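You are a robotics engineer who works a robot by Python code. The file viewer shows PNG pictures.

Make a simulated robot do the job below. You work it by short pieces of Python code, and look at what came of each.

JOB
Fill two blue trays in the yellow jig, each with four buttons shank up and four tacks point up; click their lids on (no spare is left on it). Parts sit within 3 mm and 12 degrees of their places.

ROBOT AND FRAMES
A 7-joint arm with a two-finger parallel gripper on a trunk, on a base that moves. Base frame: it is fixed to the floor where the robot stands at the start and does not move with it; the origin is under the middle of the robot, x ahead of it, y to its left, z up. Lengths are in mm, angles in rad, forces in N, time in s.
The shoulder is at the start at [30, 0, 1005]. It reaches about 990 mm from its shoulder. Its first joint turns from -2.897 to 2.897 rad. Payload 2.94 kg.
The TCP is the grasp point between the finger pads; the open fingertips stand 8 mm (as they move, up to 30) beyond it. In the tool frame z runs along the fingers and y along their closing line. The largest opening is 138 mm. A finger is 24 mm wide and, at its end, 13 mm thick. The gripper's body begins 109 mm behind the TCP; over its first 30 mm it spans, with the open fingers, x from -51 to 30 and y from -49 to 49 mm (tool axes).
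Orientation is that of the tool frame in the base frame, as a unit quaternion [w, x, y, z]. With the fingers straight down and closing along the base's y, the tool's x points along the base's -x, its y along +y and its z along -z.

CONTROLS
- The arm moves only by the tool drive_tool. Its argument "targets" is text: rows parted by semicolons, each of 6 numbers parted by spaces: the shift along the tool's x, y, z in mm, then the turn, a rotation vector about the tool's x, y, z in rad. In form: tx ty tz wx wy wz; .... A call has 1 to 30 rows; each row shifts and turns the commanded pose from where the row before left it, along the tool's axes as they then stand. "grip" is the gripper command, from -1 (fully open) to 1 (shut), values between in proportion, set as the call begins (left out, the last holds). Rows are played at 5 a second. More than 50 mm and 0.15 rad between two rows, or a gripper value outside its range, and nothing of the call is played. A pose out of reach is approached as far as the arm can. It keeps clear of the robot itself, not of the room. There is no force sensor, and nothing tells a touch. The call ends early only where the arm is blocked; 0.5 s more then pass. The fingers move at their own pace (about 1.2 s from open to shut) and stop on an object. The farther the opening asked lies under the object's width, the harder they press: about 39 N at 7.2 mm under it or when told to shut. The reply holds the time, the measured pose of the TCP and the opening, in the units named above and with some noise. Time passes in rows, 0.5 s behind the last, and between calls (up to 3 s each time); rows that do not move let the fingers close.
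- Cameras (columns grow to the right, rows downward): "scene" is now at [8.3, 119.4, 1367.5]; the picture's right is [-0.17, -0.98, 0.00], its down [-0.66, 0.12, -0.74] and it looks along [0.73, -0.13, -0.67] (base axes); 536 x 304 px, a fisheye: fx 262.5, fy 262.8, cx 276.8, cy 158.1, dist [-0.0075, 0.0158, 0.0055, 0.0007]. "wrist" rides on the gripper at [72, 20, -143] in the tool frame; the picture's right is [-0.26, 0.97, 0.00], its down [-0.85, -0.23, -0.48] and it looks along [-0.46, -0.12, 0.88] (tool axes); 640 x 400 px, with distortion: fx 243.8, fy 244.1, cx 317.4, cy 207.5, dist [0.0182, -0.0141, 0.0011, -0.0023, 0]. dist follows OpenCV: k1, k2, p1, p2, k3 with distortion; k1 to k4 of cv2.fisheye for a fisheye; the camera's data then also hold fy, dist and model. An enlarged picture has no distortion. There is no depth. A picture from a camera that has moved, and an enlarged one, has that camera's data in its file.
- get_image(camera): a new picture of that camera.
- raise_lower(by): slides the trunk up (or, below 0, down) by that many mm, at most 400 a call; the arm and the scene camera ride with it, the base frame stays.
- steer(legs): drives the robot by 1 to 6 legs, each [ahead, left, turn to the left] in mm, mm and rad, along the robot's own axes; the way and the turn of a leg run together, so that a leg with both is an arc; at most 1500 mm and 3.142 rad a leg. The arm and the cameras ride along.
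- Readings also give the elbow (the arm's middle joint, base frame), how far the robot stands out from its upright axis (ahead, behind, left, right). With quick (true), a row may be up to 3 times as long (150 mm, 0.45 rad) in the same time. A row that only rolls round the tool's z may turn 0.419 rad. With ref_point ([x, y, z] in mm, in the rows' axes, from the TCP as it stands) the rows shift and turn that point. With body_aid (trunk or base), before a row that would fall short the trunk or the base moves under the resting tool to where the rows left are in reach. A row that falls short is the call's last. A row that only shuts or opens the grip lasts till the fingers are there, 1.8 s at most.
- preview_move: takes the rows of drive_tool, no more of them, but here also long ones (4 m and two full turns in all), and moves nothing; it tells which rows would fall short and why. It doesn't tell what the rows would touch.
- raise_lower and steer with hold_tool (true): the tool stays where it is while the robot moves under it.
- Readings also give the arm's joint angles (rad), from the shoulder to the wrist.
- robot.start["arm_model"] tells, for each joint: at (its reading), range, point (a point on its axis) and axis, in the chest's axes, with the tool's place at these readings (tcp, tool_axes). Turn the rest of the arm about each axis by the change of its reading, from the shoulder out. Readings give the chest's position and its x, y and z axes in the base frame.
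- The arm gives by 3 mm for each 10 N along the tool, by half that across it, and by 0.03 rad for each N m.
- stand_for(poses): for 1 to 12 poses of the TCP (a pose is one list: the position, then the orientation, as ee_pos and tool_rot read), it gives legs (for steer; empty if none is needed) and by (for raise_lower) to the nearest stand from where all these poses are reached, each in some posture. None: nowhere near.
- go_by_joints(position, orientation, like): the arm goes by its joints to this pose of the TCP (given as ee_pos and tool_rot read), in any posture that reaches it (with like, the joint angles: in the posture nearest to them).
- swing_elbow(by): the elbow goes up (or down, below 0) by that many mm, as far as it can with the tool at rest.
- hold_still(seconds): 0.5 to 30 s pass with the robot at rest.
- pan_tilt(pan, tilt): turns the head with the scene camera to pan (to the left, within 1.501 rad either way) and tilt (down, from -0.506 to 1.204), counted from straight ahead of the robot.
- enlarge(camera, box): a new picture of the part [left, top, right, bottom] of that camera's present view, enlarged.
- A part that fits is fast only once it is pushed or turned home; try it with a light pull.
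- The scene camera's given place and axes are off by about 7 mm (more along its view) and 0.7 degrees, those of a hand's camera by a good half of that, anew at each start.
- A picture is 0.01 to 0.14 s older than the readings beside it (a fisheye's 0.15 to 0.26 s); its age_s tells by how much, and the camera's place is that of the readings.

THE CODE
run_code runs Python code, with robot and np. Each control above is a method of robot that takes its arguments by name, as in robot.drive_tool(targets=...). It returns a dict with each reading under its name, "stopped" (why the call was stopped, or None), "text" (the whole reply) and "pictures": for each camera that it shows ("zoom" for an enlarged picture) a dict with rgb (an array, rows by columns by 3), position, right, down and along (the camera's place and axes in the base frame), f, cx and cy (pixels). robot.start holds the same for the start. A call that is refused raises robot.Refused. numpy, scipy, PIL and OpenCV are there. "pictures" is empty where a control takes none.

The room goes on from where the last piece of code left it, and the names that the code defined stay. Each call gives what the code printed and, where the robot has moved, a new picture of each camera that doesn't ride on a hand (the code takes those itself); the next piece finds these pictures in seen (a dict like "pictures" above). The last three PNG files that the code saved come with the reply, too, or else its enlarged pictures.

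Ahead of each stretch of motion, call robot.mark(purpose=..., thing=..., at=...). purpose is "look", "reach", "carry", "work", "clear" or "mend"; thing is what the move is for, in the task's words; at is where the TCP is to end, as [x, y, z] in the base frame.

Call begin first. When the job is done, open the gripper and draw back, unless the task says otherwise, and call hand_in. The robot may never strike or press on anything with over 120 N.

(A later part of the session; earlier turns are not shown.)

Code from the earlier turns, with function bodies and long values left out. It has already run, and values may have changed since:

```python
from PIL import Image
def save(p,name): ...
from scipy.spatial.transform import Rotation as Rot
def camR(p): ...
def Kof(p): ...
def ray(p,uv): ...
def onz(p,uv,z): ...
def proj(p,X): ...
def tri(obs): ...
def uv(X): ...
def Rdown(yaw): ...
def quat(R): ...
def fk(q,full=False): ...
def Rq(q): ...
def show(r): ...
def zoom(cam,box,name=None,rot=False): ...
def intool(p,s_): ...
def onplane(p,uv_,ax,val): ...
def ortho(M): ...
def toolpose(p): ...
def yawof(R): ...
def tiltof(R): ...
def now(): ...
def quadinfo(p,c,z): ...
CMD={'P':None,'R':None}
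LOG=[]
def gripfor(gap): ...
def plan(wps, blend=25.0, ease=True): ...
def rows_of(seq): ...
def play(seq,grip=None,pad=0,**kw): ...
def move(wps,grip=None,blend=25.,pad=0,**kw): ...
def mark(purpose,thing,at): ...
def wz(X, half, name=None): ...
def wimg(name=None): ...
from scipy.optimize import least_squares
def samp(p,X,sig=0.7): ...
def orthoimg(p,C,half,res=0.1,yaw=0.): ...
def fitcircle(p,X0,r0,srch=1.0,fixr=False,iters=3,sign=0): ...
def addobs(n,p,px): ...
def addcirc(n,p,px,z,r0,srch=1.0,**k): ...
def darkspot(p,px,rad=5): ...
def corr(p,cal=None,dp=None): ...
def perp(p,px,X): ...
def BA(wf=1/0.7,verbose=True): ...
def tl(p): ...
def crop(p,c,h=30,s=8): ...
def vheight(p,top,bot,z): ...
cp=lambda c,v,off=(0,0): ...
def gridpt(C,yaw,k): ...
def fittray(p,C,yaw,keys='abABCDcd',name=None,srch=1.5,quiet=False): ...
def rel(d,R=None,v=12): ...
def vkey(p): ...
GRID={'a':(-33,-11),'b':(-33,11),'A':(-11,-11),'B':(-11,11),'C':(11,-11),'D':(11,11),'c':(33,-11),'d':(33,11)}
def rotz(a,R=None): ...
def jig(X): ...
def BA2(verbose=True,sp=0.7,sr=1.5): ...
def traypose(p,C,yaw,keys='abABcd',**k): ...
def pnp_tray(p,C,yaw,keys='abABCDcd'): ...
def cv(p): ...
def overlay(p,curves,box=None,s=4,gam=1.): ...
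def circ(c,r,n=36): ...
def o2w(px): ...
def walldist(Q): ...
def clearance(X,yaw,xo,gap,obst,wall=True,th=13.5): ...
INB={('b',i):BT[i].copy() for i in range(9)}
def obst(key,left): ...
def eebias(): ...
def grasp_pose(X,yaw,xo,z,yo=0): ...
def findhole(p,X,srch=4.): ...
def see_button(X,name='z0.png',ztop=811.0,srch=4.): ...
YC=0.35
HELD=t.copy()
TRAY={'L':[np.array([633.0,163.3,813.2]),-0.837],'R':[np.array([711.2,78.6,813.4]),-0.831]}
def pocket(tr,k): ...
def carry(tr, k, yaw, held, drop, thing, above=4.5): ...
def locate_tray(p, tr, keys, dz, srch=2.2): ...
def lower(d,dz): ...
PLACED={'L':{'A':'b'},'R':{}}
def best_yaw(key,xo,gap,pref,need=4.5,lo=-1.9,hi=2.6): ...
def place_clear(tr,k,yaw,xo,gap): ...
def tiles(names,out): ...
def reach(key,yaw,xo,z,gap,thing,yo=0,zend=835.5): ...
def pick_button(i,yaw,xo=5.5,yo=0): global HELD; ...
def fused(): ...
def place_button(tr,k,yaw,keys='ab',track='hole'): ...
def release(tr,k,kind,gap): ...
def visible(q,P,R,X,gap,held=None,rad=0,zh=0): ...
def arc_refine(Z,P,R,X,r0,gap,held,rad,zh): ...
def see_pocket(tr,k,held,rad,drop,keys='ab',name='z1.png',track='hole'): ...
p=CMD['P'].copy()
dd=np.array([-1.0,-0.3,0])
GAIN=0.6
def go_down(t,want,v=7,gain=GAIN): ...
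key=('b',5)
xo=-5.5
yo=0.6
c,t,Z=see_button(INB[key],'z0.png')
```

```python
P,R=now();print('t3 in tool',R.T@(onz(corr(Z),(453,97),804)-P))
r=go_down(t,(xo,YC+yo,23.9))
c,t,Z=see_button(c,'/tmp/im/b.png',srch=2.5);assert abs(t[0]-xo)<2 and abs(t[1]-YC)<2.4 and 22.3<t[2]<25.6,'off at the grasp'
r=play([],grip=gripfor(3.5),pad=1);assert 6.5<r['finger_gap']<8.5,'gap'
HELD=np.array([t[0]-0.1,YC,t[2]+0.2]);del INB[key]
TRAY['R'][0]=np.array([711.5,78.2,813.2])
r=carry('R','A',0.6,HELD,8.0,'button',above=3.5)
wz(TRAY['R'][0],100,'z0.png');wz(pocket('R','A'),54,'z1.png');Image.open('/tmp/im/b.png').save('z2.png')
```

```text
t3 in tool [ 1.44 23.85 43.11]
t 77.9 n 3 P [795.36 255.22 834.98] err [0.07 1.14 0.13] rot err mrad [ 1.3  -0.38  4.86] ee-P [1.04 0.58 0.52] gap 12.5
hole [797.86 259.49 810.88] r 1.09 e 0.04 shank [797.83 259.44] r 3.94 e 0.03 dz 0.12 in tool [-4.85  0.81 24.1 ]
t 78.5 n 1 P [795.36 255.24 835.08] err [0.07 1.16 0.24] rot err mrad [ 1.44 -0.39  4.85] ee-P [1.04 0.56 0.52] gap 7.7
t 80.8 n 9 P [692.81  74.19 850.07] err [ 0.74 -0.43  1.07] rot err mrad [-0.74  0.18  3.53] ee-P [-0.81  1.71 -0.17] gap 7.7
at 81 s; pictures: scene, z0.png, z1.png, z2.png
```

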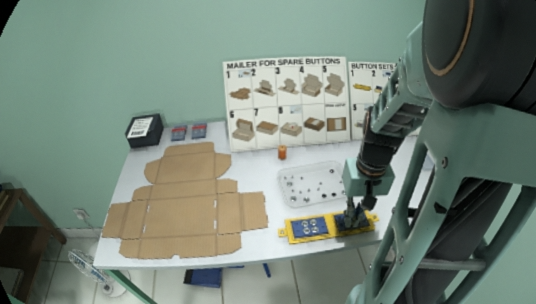

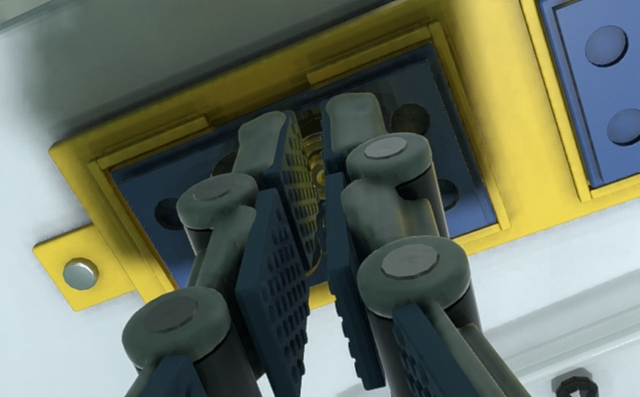

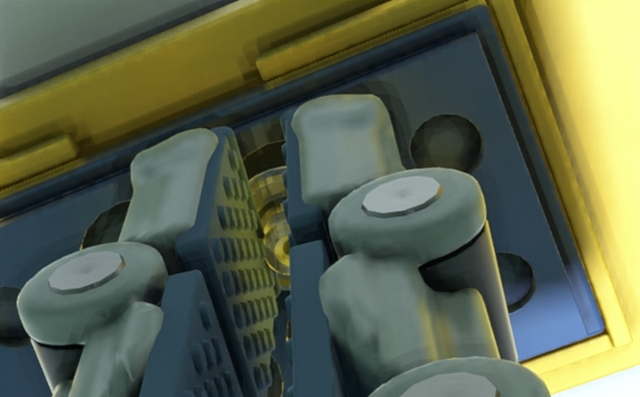

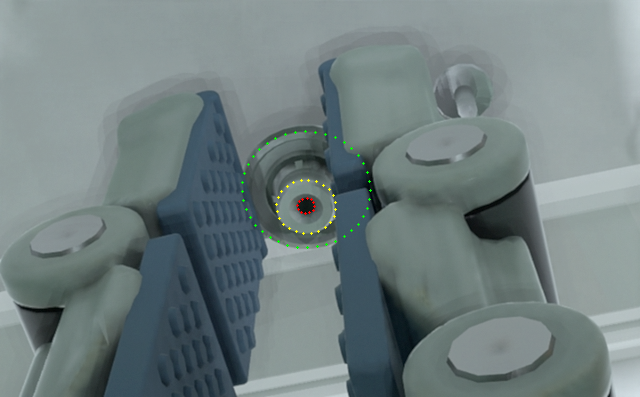

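```python
def visible(q,P,R,X,gap,held=None,rad=0,zh=0):
    o=R.T@(q['position']-P);Xt=(X-P)@R;ok=np.ones(len(X),bool)
    for z,hx,yo_ in ((27.5,12.8,14.5),(20,12.8,14.5),(10,12.8,15),(2,15.5,21),(-5,16,23),(-12,16,23),(-25,15,21),(-40,17.5,26),(-50,17.5,27),(-65,16,30),(-85,16,36)):
        f=(z-o[2])/(Xt[:,2]-o[2]);a=o+(Xt-o)*f[:,None];y_=np.abs(a[:,1]-YC)
        ok&=~((np.abs(a[:,0])<hx)&(y_>gap/2-1)&(y_<gap/2+yo_))
    if held is not None:
        for z in zh:
            f=(z-o[2])/(Xt[:,2]-o[2]);a=o+(Xt-o)*f[:,None];ok&=np.hypot(a[:,0]-held[0],a[:,1]-held[1])>rad+0.75
    return ok
def track_tray(pics,tr,k,P,R,dz,gap,held,rad,zh):
    C,yaw=TRAY[tr];C=C.copy();C[2]-=dz;l=LOG[-1]
    C[:2]+=(0.4*(l['P']-np.array(l['r']['ee_pos']))+0.3*(l['P']-l['cP']-[0,1.,0]))[:2]
    x=np.r_[C,yaw];x0=x.copy();qs=[corr(p) for p in pics];o=qs[0]['position']
    keys=[a for a in GRID if a not in PLACED[tr]]
    for it,s in enumerate((2.2,1.2,0.6,0.5)):
        E=[];G=[];RR=[];Wt=[]
        for a in keys:
            r0=4.93 if a.islower() else 9.88;c=gridpt(x[:3],x[3],a)
            ang=np.linspace(0,2*np.pi,60 if a.islower() else 90,endpoint=False);D=np.c_[np.cos(ang),np.sin(ang),0*ang]
            to=(o-c)*[1,1,0];lean=np.linalg.norm(to)/(o[2]-c[2]);to/=np.linalg.norm(to)
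            ok=visible(qs[0],P,R,c+D*r0,gap,held,rad,zh)&((D@to)*lean>-0.07)
            if ok.sum()<3: continue
            D=D[ok];rr=np.arange(-s,s+.01,0.04);Xs=c+D[:,None,:]*(r0+rr)[None,:,None]
            I=samp(qs[0],Xs)
            for q in qs[1:]:
                bad=np.isnan(I).any((1,2))
                if bad.any(): I[bad]=samp(q,Xs[bad])
            g=np.linalg.norm(np.gradient(np.log(I+15),axis=1),axis=2);good=~np.isnan(g).any(1);g=np.nan_to_num(g);j=g.argmax(1);good&=(j>0)&(j<len(rr)-1)
            for i in np.where(good)[0]:
                E.append(c+D[i]*(r0+rr[j[i]]));G.append(gridpt((0,0,0),0,a));RR.append(r0);Wt.append(1.0 if a==k else 0.6 if np.linalg.norm(np.subtract(GRID[a],GRID[k]))<33 else 0.35)
        E,G,RR,Wt=map(np.array,(E,G,RR,Wt))
        def res(x):
            Ei=o+(E-o)*((x[2]-o[2])/(E[:,2]-o[2]))[:,None];return np.linalg.norm((Ei-Rot.from_euler('z',x[3]).apply(G)-x[:3])[:,:2],axis=1)-RR
        if it==0:
            best=max(((np.sum(Wt*np.exp(-(res(x+[a,b,0,0])/0.2)**2)),a,b) for a in np.arange(-2.2,2.3,.2) for b in np.arange(-2.2,2.3,.2)));x=x+[best[1],best[2],0,0];continue
        so=least_squares(lambda x:np.r_[np.sqrt(Wt*np.log1p((res(x)/0.12)**2))*np.sign(res(x))*0.6,(x[2]-x0[2])/0.35,(x[3]-x0[3])/0.005],x,x_scale=[1,1,1,.01]);x=so.x
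    rs=res(x);print('tray',tr,x[:3],'yaw %.4f'%x[3],'dz vis %.2f'%(x[2]-x0[2]),'n',len(rs),'inl',int((abs(rs)<0.2).sum()),'med %.2f'%np.median(abs(rs)))
    return x[:3],x[3]
def see_pocket(tr,k,held,rad,drop,keys=None,name='z1.png',track='hole'):
    P,R,dz=fused();Z=wz(P+R@held,54);T=wz(TRAY[tr][0],85);h=np.array(held,float)
    if track=='hole':
        c,r_,e=findhole(Z,P+R@h,1.5);h=R.T@(c-P);print('held',h,'r %.2f e %.2f'%(r_,e))
    C,yaw=track_tray([Z,T],tr,k,P,R,dz,LOG[-1]['r']['finger_gap'],h,rad,[h[2]+drop,h[2]+drop-(3 if k.isupper() else 1)]);X=gridpt(C,yaw,k)
    under=P+R@(h+[0,0,drop]);d=X-under
    print('pocket - underside',d,'in tool',R.T@d)
    if name: Image.fromarray(overlay(corr(Z),[(circ(gridpt(C,yaw,a),9.88 if a.isupper() else 4.93,48 if a.isupper() else 24),(255,0,0)) for a in GRID]+[(circ(under+[0,0,2.9 if k.isupper() else 0.8],rad,36),(0,255,0))],(60,20,580,360),2,0.7)).save(name)
    return d,h
d,h=see_pocket('R','A',HELD,8.5,7.4,name='z0.png',track=None)
```

```text
tray R [711.88  76.95 813.69] yaw -0.8281 dz vis -0.07 n 41 inl 39 med 0.05
pocket - underside [-0.34  0.34 -4.67] in tool [0.08 0.48 4.67]
at 81 s; pictures: z0.png
```

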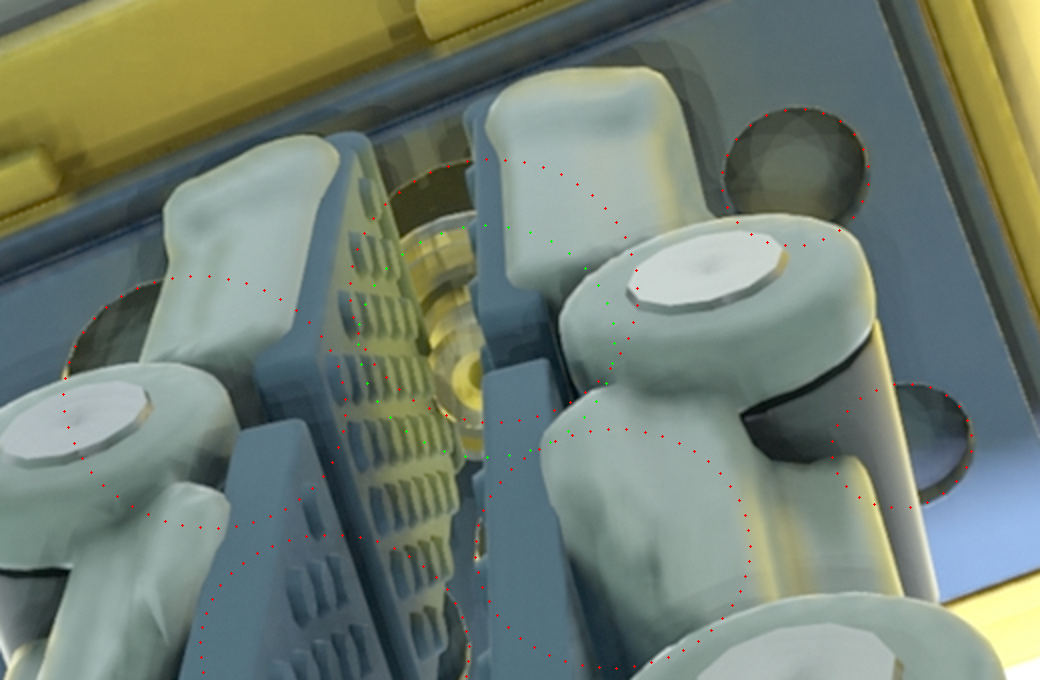

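```python
r=lower(d*GAIN,d[2]-1.6)
d,h=see_pocket('R','A',HELD,8.5,7.4,name='z0.png',track=None)
assert np.hypot(d[0],d[1])<1.2 and d[2]>0.5 and (LOG[-1]['P']-LOG[-1]['cP'])[2]<2,'not seated'
release('R','A','b',13)
```

```text
t 81.5 n 3 P [692.82  73.95 843.49] err [ 0.96 -0.88  0.76] rot err mrad [-0.86  2.67  4.63] ee-P [ 0.28  0.95 -0.09] gap 7.7
tray R [711.86  76.93 813.59] yaw -0.8310 dz vis -0.00 n 10 inl 9 med 0.09
pocket - underside [-0.29  0.61  1.82] in tool [-0.1   0.67 -1.82]
t 82.1 n 1 P [692.69  73.94 843.27] err [ 0.82 -0.88  0.55] rot err mrad [-0.87  2.92  4.55] ee-P [ 0.21  0.86 -0.07] gap 13.3
at 82 s; pictures: scene, z0.png, z1.png
```

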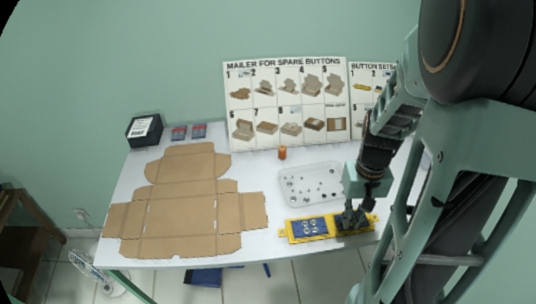

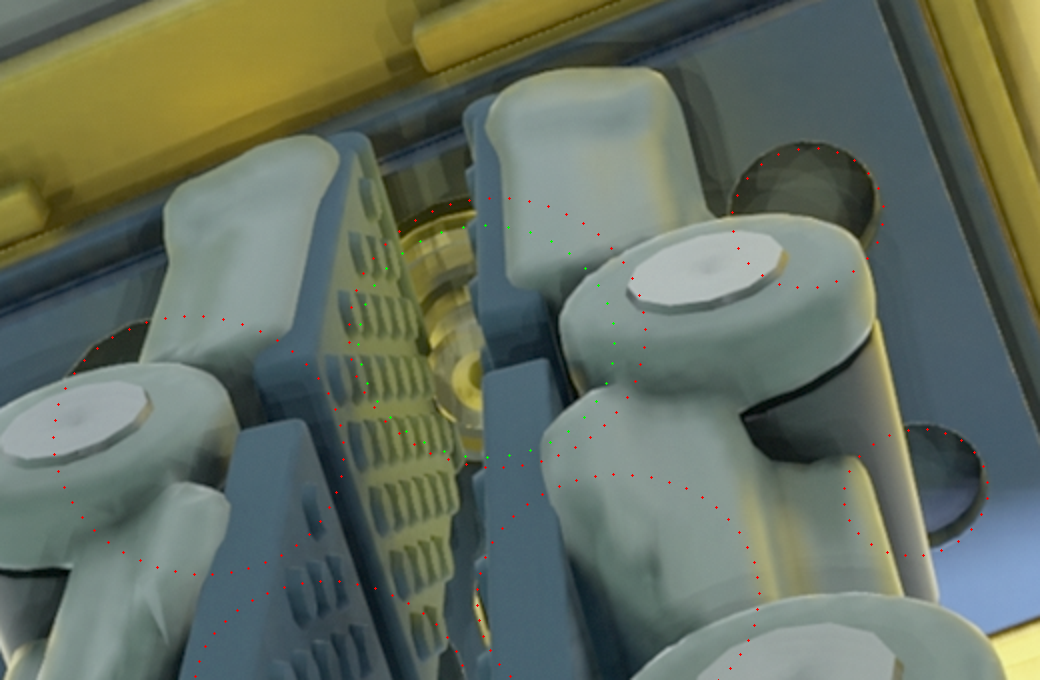

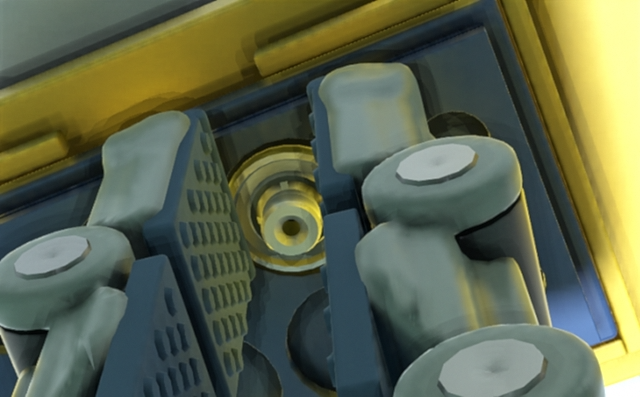

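```python
TRAY['R'][0][:2]=[711.6,77.6]
def place_button(tr,k,yaw):
    print('place clearance %.1f'%place_clear(tr,k,yaw,HELD[0],13))
    r=carry(tr,k,yaw,HELD,8.0,'button',above=3.0);assert not r['stopped'] and r['finger_gap']>6
    d,h=see_pocket(tr,k,HELD,8.5,7.4,name='/tmp/im/c.png');assert np.hypot(d[0],d[1])<3.5 and abs(h[0]-HELD[0])<1,'pocket far off'
    r=lower(d*GAIN,d[2]-1.5)
    d,h=see_pocket(tr,k,h,8.5,7.4,name='/tmp/im/d.png')
    tiles(['/tmp/im/%s.png'%a for a in 'abcd'],'z0.png')
    l=LOG[-1];ez=0.35*(l['P'][2]-l['cP'][2]-0.2)+0.65*(l['r']['ee_pos'][2]-l['cP'][2]-0.48);print('z give %.2f'%ez)
    assert np.hypot(d[0],d[1])<1.15 and d[2]>0.5 and ez<1.5,'not seated'
    release(tr,k,'b',13)
yaw,c=best_yaw(('b',1),5.5,13,0.2)
pick_button(1,yaw);place_button('R','B',-0.05)
```

```text
('b', 1) yaw 0.40 clearance 4.7
t 84.2 n 8 P [716.38 217.7  847.  ] err [ 0.28  0.79 -0.  ] rot err mrad [0.01 1.41 2.41] ee-P [0.92 0.9  1.  ] gap 13.3
hole [710.   216.17 810.64] r 1.09 e 0.03 shank [709.91 216.18] r 3.98 e 0.03 dz 0.36 in tool [ 6.42  1.07 36.36]
t 85.3 n 3 P [715.88 216.13 834.64] err [ 0.46 -0.96  0.2 ] rot err mrad [0.29 2.22 1.03] ee-P [ 1.12  1.87 -0.34] gap 13.1
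hole [710.26 214.47 811.22] r 1.08 e 0.03 shank [710.21 214.5 ] r 3.96 e 0.03 dz -0.22 in tool [ 5.78  0.64 23.43]
t 85.8 n 1 P [715.77 216.12 834.63] err [ 0.35 -0.98  0.19] rot err mrad [0.1  2.3  1.14] ee-P [ 1.13  1.98 -0.33] gap 7.3
place clearance 4.9
t 87.8 n 8 P [717.99  92.58 846.98] err [-0.07  1.28 -0.85] rot err mrad [-2.68 -3.03  1.89] ee-P [ 0.51 -0.48  0.42] gap 7.3
held [ 5.53  0.36 23.63] r 1.10 e 0.03
tray R [711.32  78.27 813.2 ] yaw -0.8267 dz vis 0.53 n 151 inl 112 med 0.10
pocket - underside [-0.61  0.69 -2.73] in tool [0.66 0.67 2.73]
t 88.7 n 3 P [718.06  91.93 845.88] err [0.37 0.21 2.28] rot err mrad [-3.12 -5.62  2.09] ee-P [-0.66  0.67 -0.08] gap 7.3
held [ 5.53  0.36 23.63] r 1.10 e 0.04
tray R [712.02  77.62 814.56] yaw -0.8255 dz vis 0.28 n 146 inl 128 med 0.06
pocket - underside [-0.09  0.71 -0.26] in tool [0.13 0.7  0.25]
z give 1.85
Traceback (most recent call last):
  File "code68", line 14, in <module>
    pick_button(1,yaw);place_button('R','B',-0.05)
                       ~~~~~~~~~~~~^^^^^^^^^^^^^^^
  File "code68", line 11, in place_button
    assert np.hypot(d[0],d[1])<1.15 and d[2]>0.5 and ez<1.5,'not seated'
           ^^^^^^^^^^^^^^^^^^^^^^^^^^^^^^^^^^^^^^^^^^^^^^^^
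AssertionError: not seated
at 89 s; pictures: scene, c.png, d.png, z0.png
```

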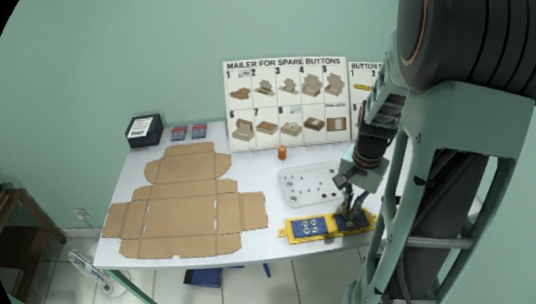

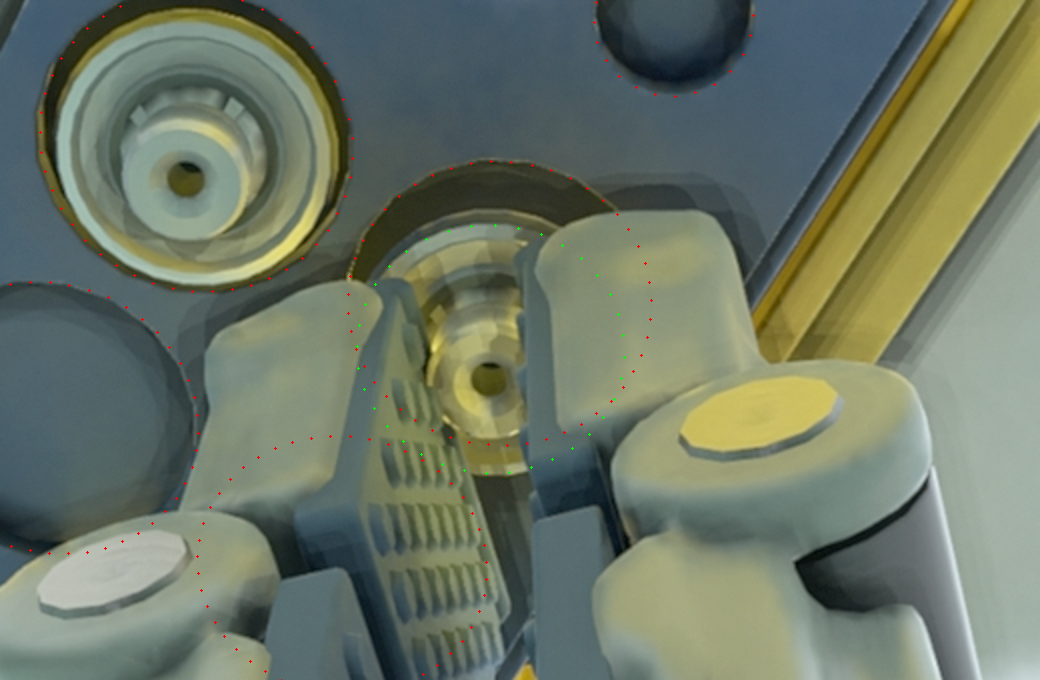

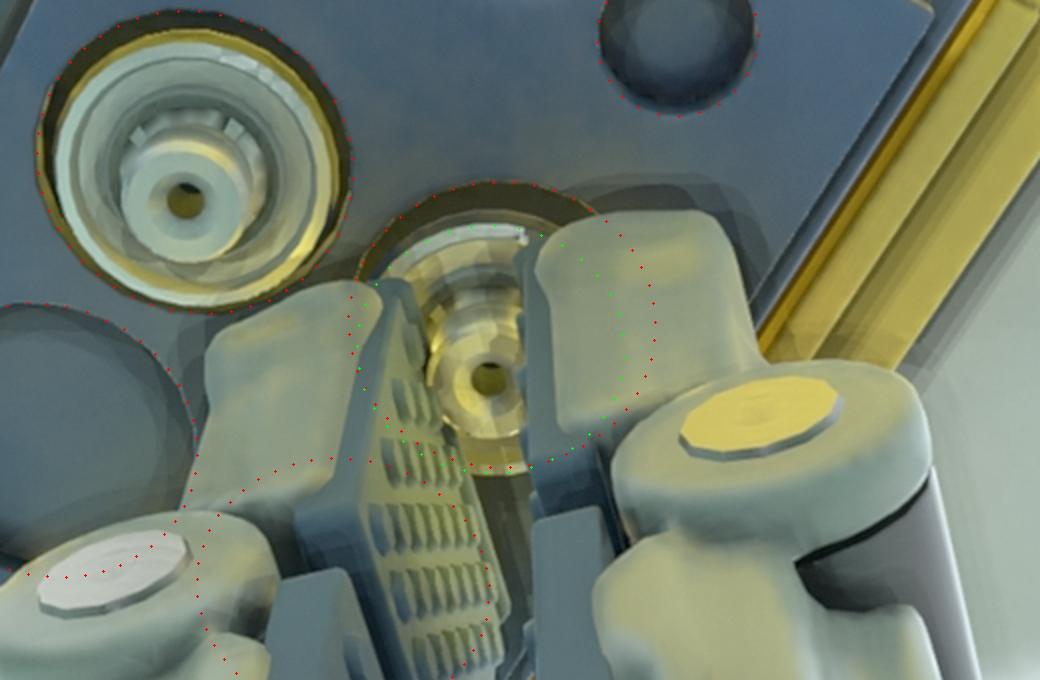

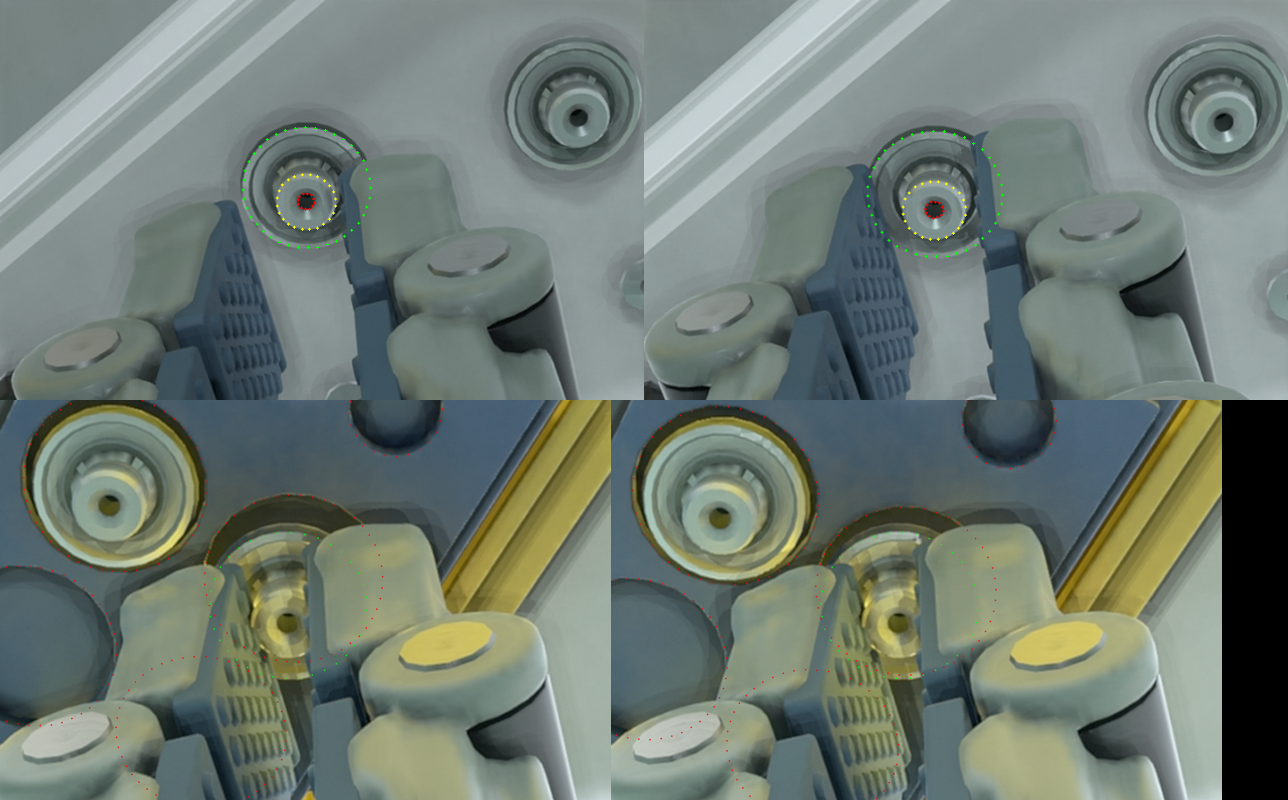

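```python
def give():
    l=LOG[-1];return 0.35*(l['P'][2]-l['cP'][2]-0.2)+0.65*(l['r']['ee_pos'][2]-l['cP'][2]-0.48)
def reseat(d,g,thing,down=0.):
    p=CMD['P'].copy();dd=np.array([d[0],d[1],0])*1.1
    mark('mend',thing,p+dd)
    return play([(p+[0,0,g+0.2]+0.6*dd,CMD['R']),(p+dd+[0,0,g*0.6],CMD['R']),(p+dd-[0,0,down],CMD['R'])])
r=reseat([-0.09,0.71],1.85,'button',0.2)
d,h=see_pocket('R','B',HELD,8.5,7.4,name='z0.png');print('give %.2f'%give())
assert np.hypot(d[0],d[1])<1.15 and d[2]>0.5 and give()<1.5,'not seated'
release('R','B','b',13)
```

```text
t 89.5 n 3 P [715.96  92.48 844.93] err [-1.64 -0.01  1.54] rot err mrad [-2.58 -2.37  0.35] ee-P [ 1.54  2.22 -0.03] gap 7.3
held [ 5.53  0.36 23.63] r 1.09 e 0.03
tray R [709.18  76.97 813.96] yaw -0.8286 dz vis 0.04 n 158 inl 138 med 0.06
pocket - underside [-0.67 -0.52  0.07] in tool [ 0.65 -0.56 -0.07]
give 1.14
Traceback (most recent call last):
  File "code69", line 10, in <module>
    assert np.hypot(d[0],d[1])<1.15 and d[2]>0.5 and give()<1.5,'not seated'
           ^^^^^^^^^^^^^^^^^^^^^^^^^^^^^^^^^^^^^^^^^^^^^^^^^^^^
AssertionError: not seated
at 90 s; pictures: scene, z0.png
```

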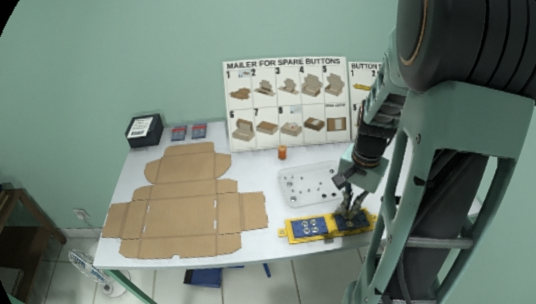

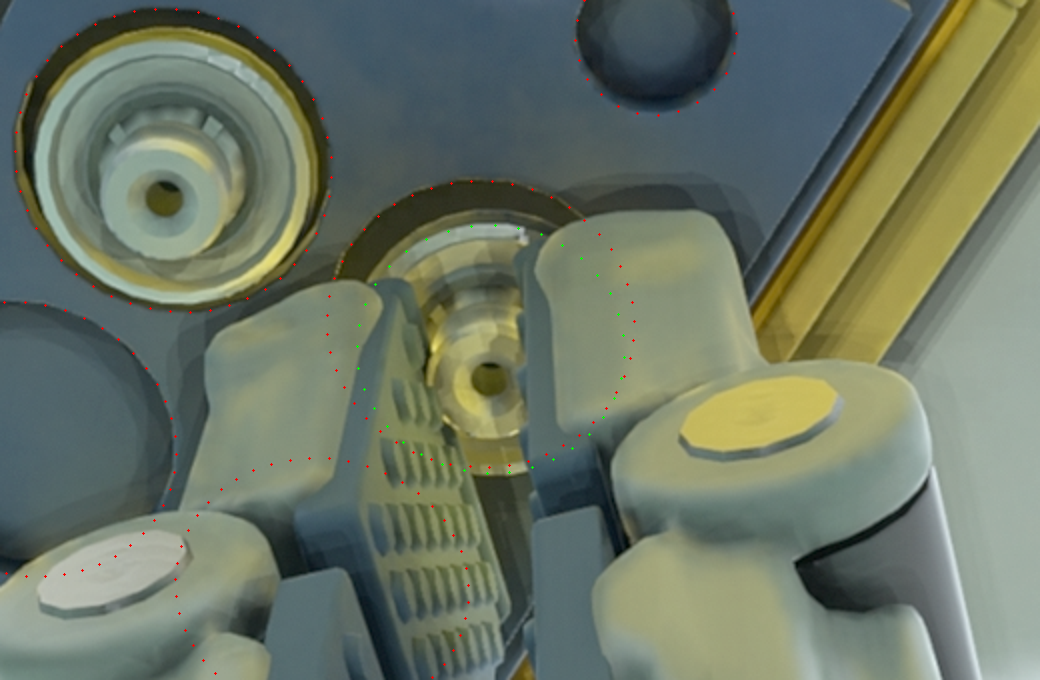

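```python
p=CMD['P'].copy();dd=np.array([-0.3,-0.45,0])
r=play([(p+dd+[0,0,0.3],CMD['R']),(p+dd+[0,0,-0.6],CMD['R']),(p+dd-[0,0,1.3],CMD['R'])])
d,h=see_pocket('R','B',HELD,8.5,7.4,name='z0.png');print('give %.2f'%give())
```

```text
t 90.3 n 3 P [718.91  93.52 843.97] err [1.62 1.48 1.87] rot err mrad [-1.21 -4.73  0.99] ee-P [-0.31  0.38 -0.97] gap 7.3
held [ 5.53  0.36 23.63] r 1.10 e 0.03
tray R [711.94  78.49 814.55] yaw -0.8287 dz vis 0.14 n 157 inl 142 med 0.06
pocket - underside [-0.94 -0.08  1.64] in tool [ 0.93 -0.13 -1.64]
give 0.86
at 90 s; pictures: scene, z0.png
```

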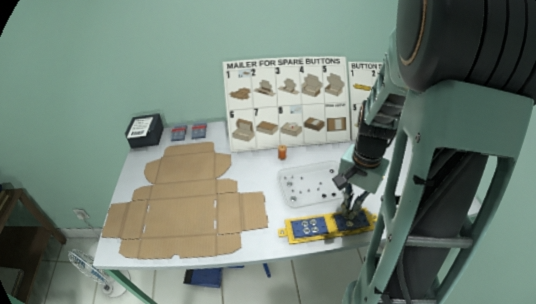

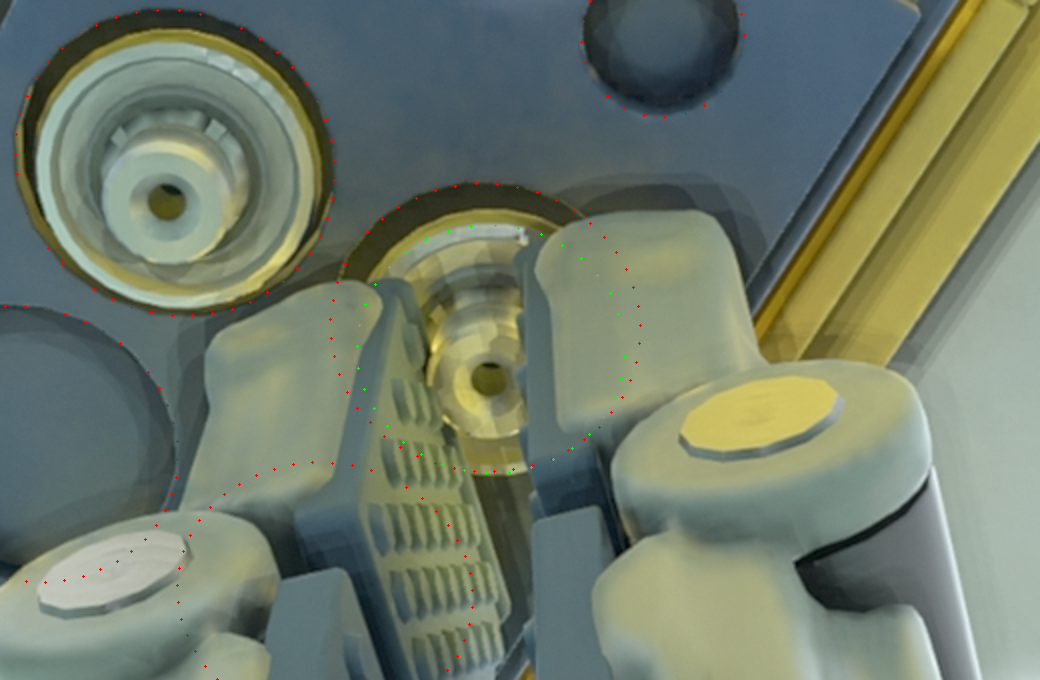

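```python
release('R','B','b',13)
Image.open('z1.png').save('z2.png')
def place_button(tr,k,yaw):
    print('place clearance %.1f'%place_clear(tr,k,yaw,HELD[0],13))
    r=carry(tr,k,yaw,HELD,8.0,'button',above=3.0);assert not r['stopped'] and r['finger_gap']>6
    d,h=see_pocket(tr,k,HELD,8.5,7.4,name='/tmp/im/c.png');assert np.hypot(d[0],d[1])<3.5 and abs(h[0]-HELD[0])<1,'pocket far off'
    r=lower(d*0.7,818.4+HELD[2]-CMD['P'][2])
    d,h=see_pocket(tr,k,h,8.5,7.4,name='/tmp/im/d.png')
    tiles(['/tmp/im/%s.png'%a for a in 'abcd'],'z0.png');print('z give %.2f'%give())
    assert np.hypot(d[0],d[1])<1.2 and give()<1.6,'not seated'
    release(tr,k,'b',13)
yaw,c=best_yaw(('b',0),5.5,13,-0.05)
pick_button(0,yaw);place_button('R','C',-0.05)
```

```text
t 90.9 n 1 P [717.5   93.01 842.55] err [0.21 0.96 0.46] rot err mrad [-0.21 -4.81  0.19] ee-P [1.   0.09 0.45] gap 13.4
('b', 0) yaw -0.55 clearance 5.0
t 92.8 n 8 P [698.51 245.43 846.31] err [-0.78  0.75 -0.69] rot err mrad [-1.26 -2.67  3.76] ee-P [0.39 0.07 1.99] gap 13.4
hole [694.46 249.13 809.97] r 1.12 e 0.04 shank [694.42 249.21] r 3.98 e 0.03 dz 1.03 in tool [ 5.49  1.04 36.32]
t 93.8 n 3 P [698.54 245.66 836.22] err [-0.98  0.63  1.74] rot err mrad [ 1.57 -2.06  0.39] ee-P [ 0.86 -0.36 -0.62] gap 13.4
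hole [694.01 249.5  812.03] r 1.12 e 0.01 shank [693.97 249.58] r 3.96 e 0.04 dz -1.03 in tool [ 5.89  0.85 24.19]
t 94.4 n 1 P [698.56 246.03 835.94] err [-0.96  1.    1.46] rot err mrad [ 1.34 -2.14  0.47] ee-P [ 0.84 -0.33 -0.54] gap 7.9
place clearance 5.1
t 96.6 n 9 P [716.38  60.04 848.35] err [-0.38 -0.18 -0.24] rot err mrad [-1.36  2.54 -2.72] ee-P [1.22 0.86 1.65] gap 7.9
held [ 5.35  0.38 24.39] r 1.12 e 0.04
tray R [710.62  77.53 812.69] yaw -0.8219 dz vis 0.19 n 97 inl 74 med 0.09
pocket - underside [-0.92  1.33 -3.88] in tool [0.98 1.29 3.88]
t 97.4 n 3 P [717.63  63.43 843.49] err [1.52 2.29 0.7 ] rot err mrad [-0.68  1.73 -5.58] ee-P [ 0.27 -0.53  0.71] gap 7.9
held [ 5.33  0.36 24.39] r 1.09 e 0.03
tray R [711.77  79.48 813.44] yaw -0.8228 dz vis 0.17 n 89 inl 79 med 0.06
pocket - underside [-1.09 -0.14  1.73] in tool [ 1.08 -0.2  -1.73]
z give 0.78
t 98.0 n 1 P [718.02  63.33 843.59] err [1.91 2.18 0.8 ] rot err mrad [-2.21  2.3   5.87] ee-P [-0.22 -0.53  0.71] gap 12.3
at 98 s; pictures: scene, d.png, z0.png, z1.png
```

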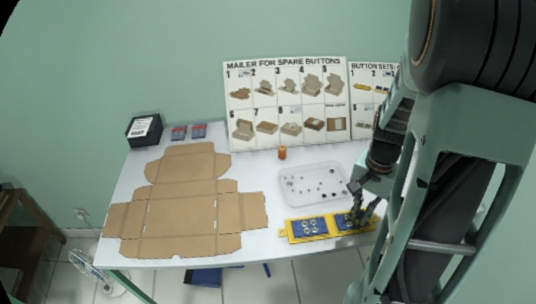

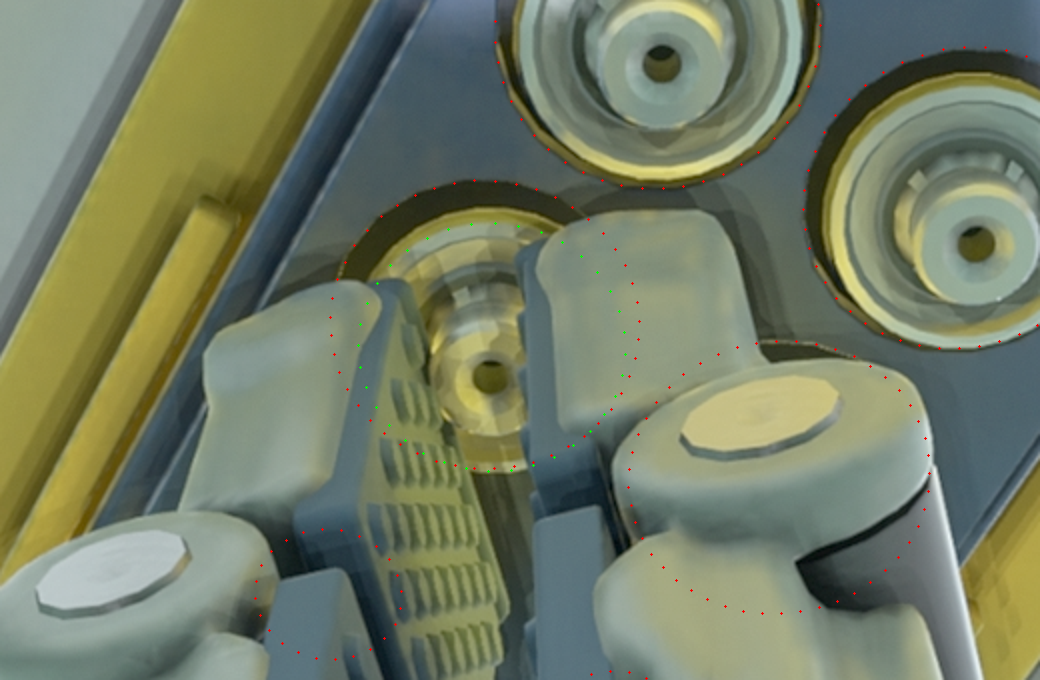

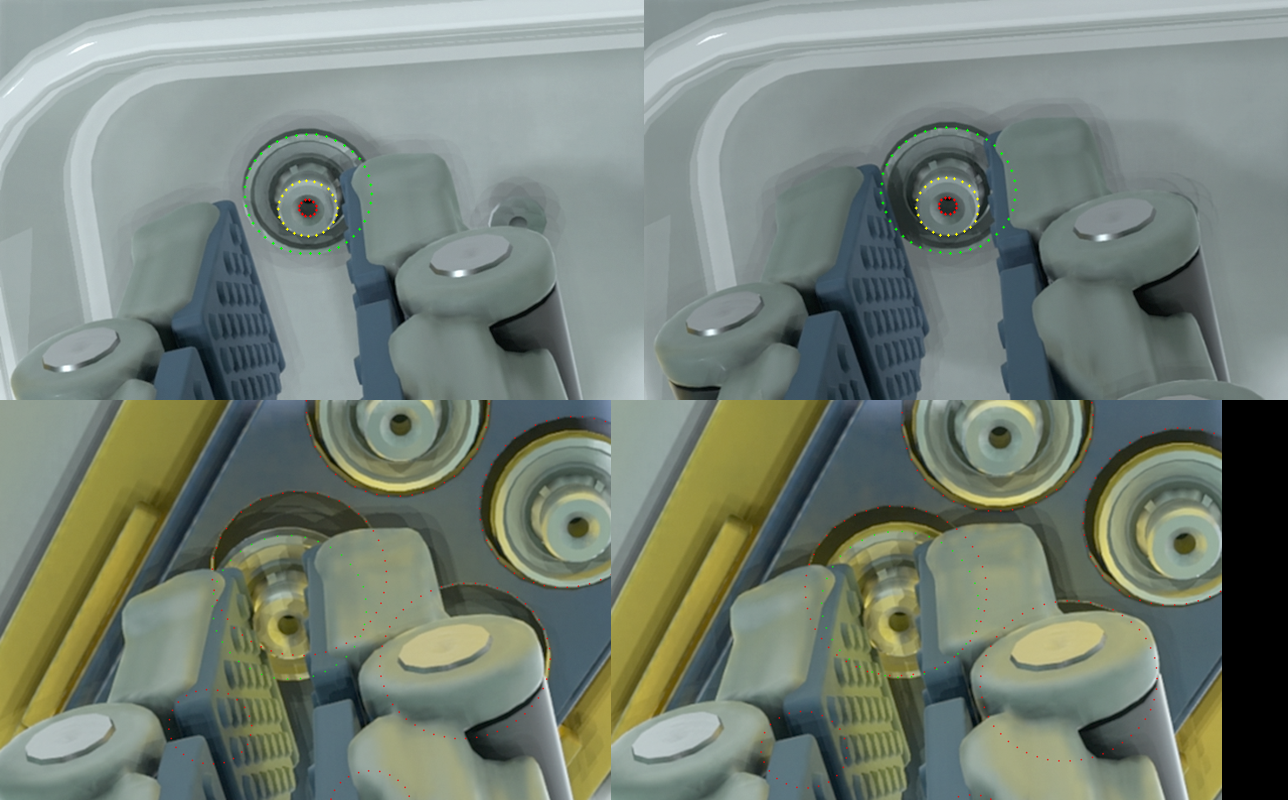

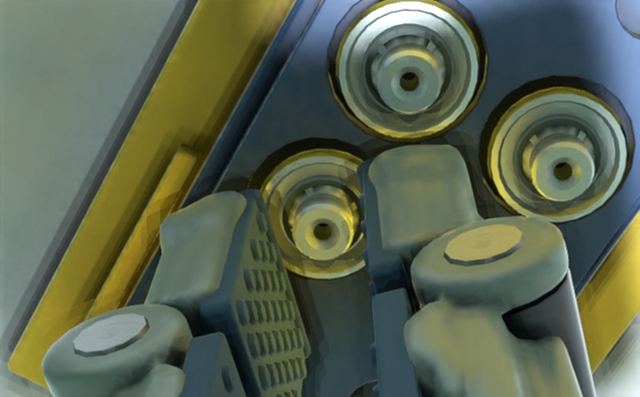

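```python
def check_buttons(tr,keys,name='z0.png'):
    P,R,dz=fused();ctr=np.mean([pocket(tr,a) for a in keys],0);Z=wz(ctr,54);T=wz(TRAY[tr][0],85);q=corr(Z)
    sv=PLACED[tr];PLACED[tr]={a:v for a,v in sv.items() if a.isupper()}
    C,yaw=track_tray([Z,T],tr,'a',P,R,dz,LOG[-1]['r']['finger_gap'],None,0,0);PLACED[tr]=sv;cur=[]
    for a in keys:
        X=gridpt(C,yaw,a);c,_,_=findhole(Z,X+[0,0,6.0],2.5)
        ang=np.linspace(0,2*np.pi,72,endpoint=False)
        c2,r2,e2,_=fitcircle(q,c-[0,0,4.5],7.3,0.5)
        print(a,'hole-pocket',(c-X)[:2],'ring-hole',(c2-c)[:2],'r %.2f e %.2f'%(r2,e2))
        cur+=[(circ(X,9.88,48),(255,0,0)),(circ(c-[0,0,4.5],8.5,40),(0,255,0))]
    Image.fromarray(overlay(q,cur,None,2,0.7)).save(name)
check_buttons('R','ABC')
```

```text
tray R [711.79  79.12 813.51] yaw -0.8305 dz vis 0.20 n 62 inl 59 med 0.07
A hole-pocket [0.52 0.13] ring-hole [ 0.14 -0.01] r 7.65 e 0.03
B hole-pocket [0.84 0.21] ring-hole [0.08 0.01] r 7.66 e 0.03
C hole-pocket [1.09 0.48] ring-hole [ 0.09 -0.05] r 7.70 e 0.06
at 98 s; pictures: z0.png
```

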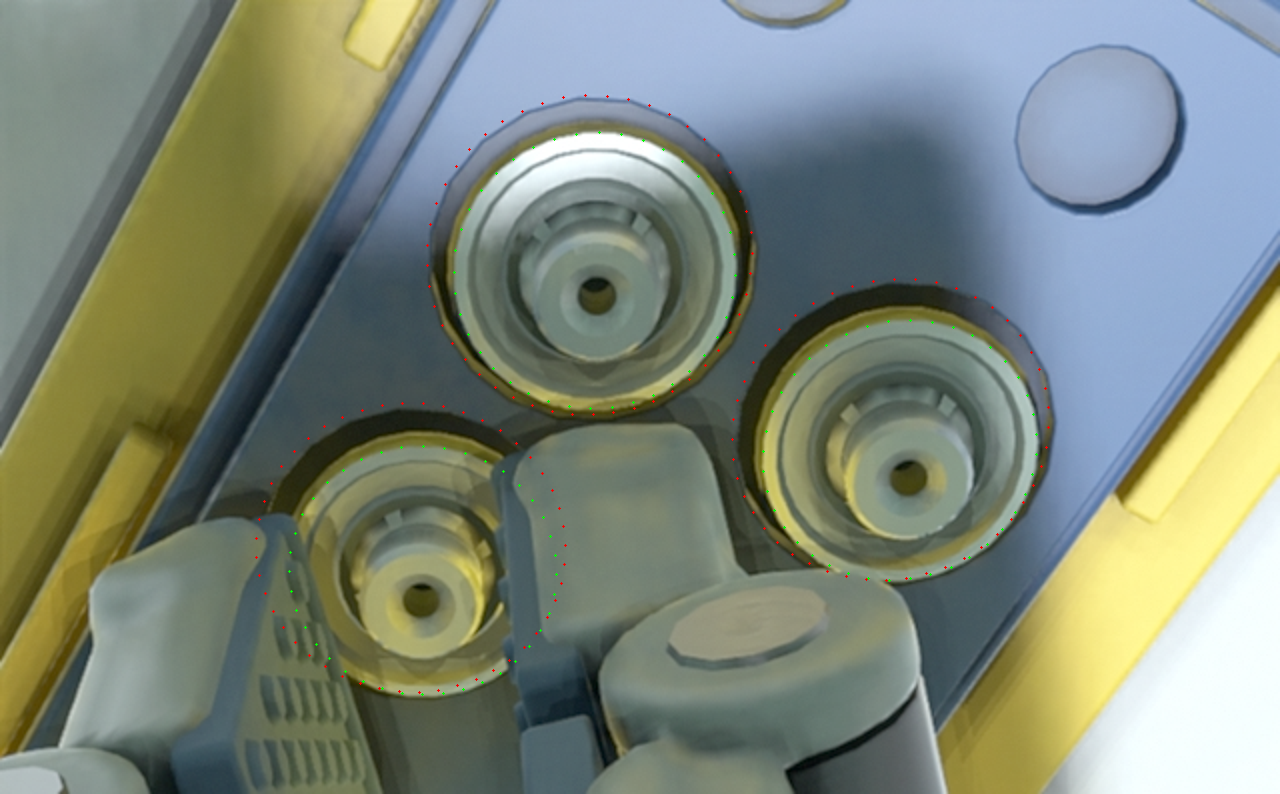

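```python
TRAY['R'][0][:2]=[711.0,77.9];TRAY['R'][1]=-0.828
for xo in (5.5,4.5,3.5): best_yaw(('b',2),xo,13,-0.05)
yaw,c=best_yaw(('b',2),5.0,13,-0.05)
assert c>3
pick_button(2,yaw,5.0);place_button('R','D',-0.05)
```

```text
('b', 2) yaw -0.25 clearance 4.4
('b', 2) yaw -0.25 clearance 4.5
('b', 2) yaw -0.25 clearance 4.5
('b', 2) yaw -0.25 clearance 4.5
t 100.2 n 9 P [741.25 285.95 847.36] err [0.09 1.82 0.36] rot err mrad [-3.03 -3.75  2.64] ee-P [ 1.45 -0.05  0.34] gap 12.3
hole [735.39 286.47 811.05] r 1.09 e 0.04 shank [735.36 286.53] r 3.95 e 0.03 dz -0.05 in tool [ 5.97 -0.85 36.28]
t 101.2 n 3 P [738.56 284.02 834.83] err [-1.85  0.45  0.31] rot err mrad [-2.52 -3.57  1.06] ee-P [ 2.34  1.18 -0.83] gap 12.3
hole [734.05 286.16 811.45] r 1.10 e 0.03 shank [734.02 286.22] r 3.96 e 0.04 dz -0.45 in tool [ 4.99  1.   23.35]
t 102.0 n 1 P [738.78 284.04 834.83] err [-1.64  0.47  0.31] rot err mrad [-2.44 -3.64  1.16] ee-P [ 2.42  1.16 -0.83] gap 7.6
place clearance 4.0
t 104.2 n 9 P [732.18  75.92 848.04] err [0.67 0.48 0.29] rot err mrad [-2.33 -3.96  0.31] ee-P [-0.18 -0.42 -2.04] gap 7.6
held [ 5.17  0.41 23.55] r 1.12 e 0.03
tray R [712.46  77.72 814.46] yaw -0.8252 dz vis 0.38 n 106 inl 70 med 0.12
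pocket - underside [ 0.84  0.6  -2.6 ] in tool [-0.8   0.64  2.6 ]
t 105.1 n 3 P [732.74  75.46 842.54] err [ 0.65 -0.39  0.59] rot err mrad [-1.42 -2.95  0.55] ee-P [-0.64  1.54  1.06] gap 7.6
held [ 5.2   0.37 23.55] r 1.10 e 0.04
tray R [711.89  76.8  813.4 ] yaw -0.8252 dz vis 0.30 n 110 inl 72 med 0.12
pocket - underside [-0.23  0.14  1.82] in tool [ 0.23  0.13 -1.82]
z give 0.90
t 105.7 n 1 P [732.74  75.38 842.64] err [ 0.64 -0.47  0.68] rot err mrad [-1.28 -2.9   0.53] ee-P [-0.64  1.62  1.16] gap 13.3
at 106 s; pictures: scene, d.png, z0.png, z1.png
```

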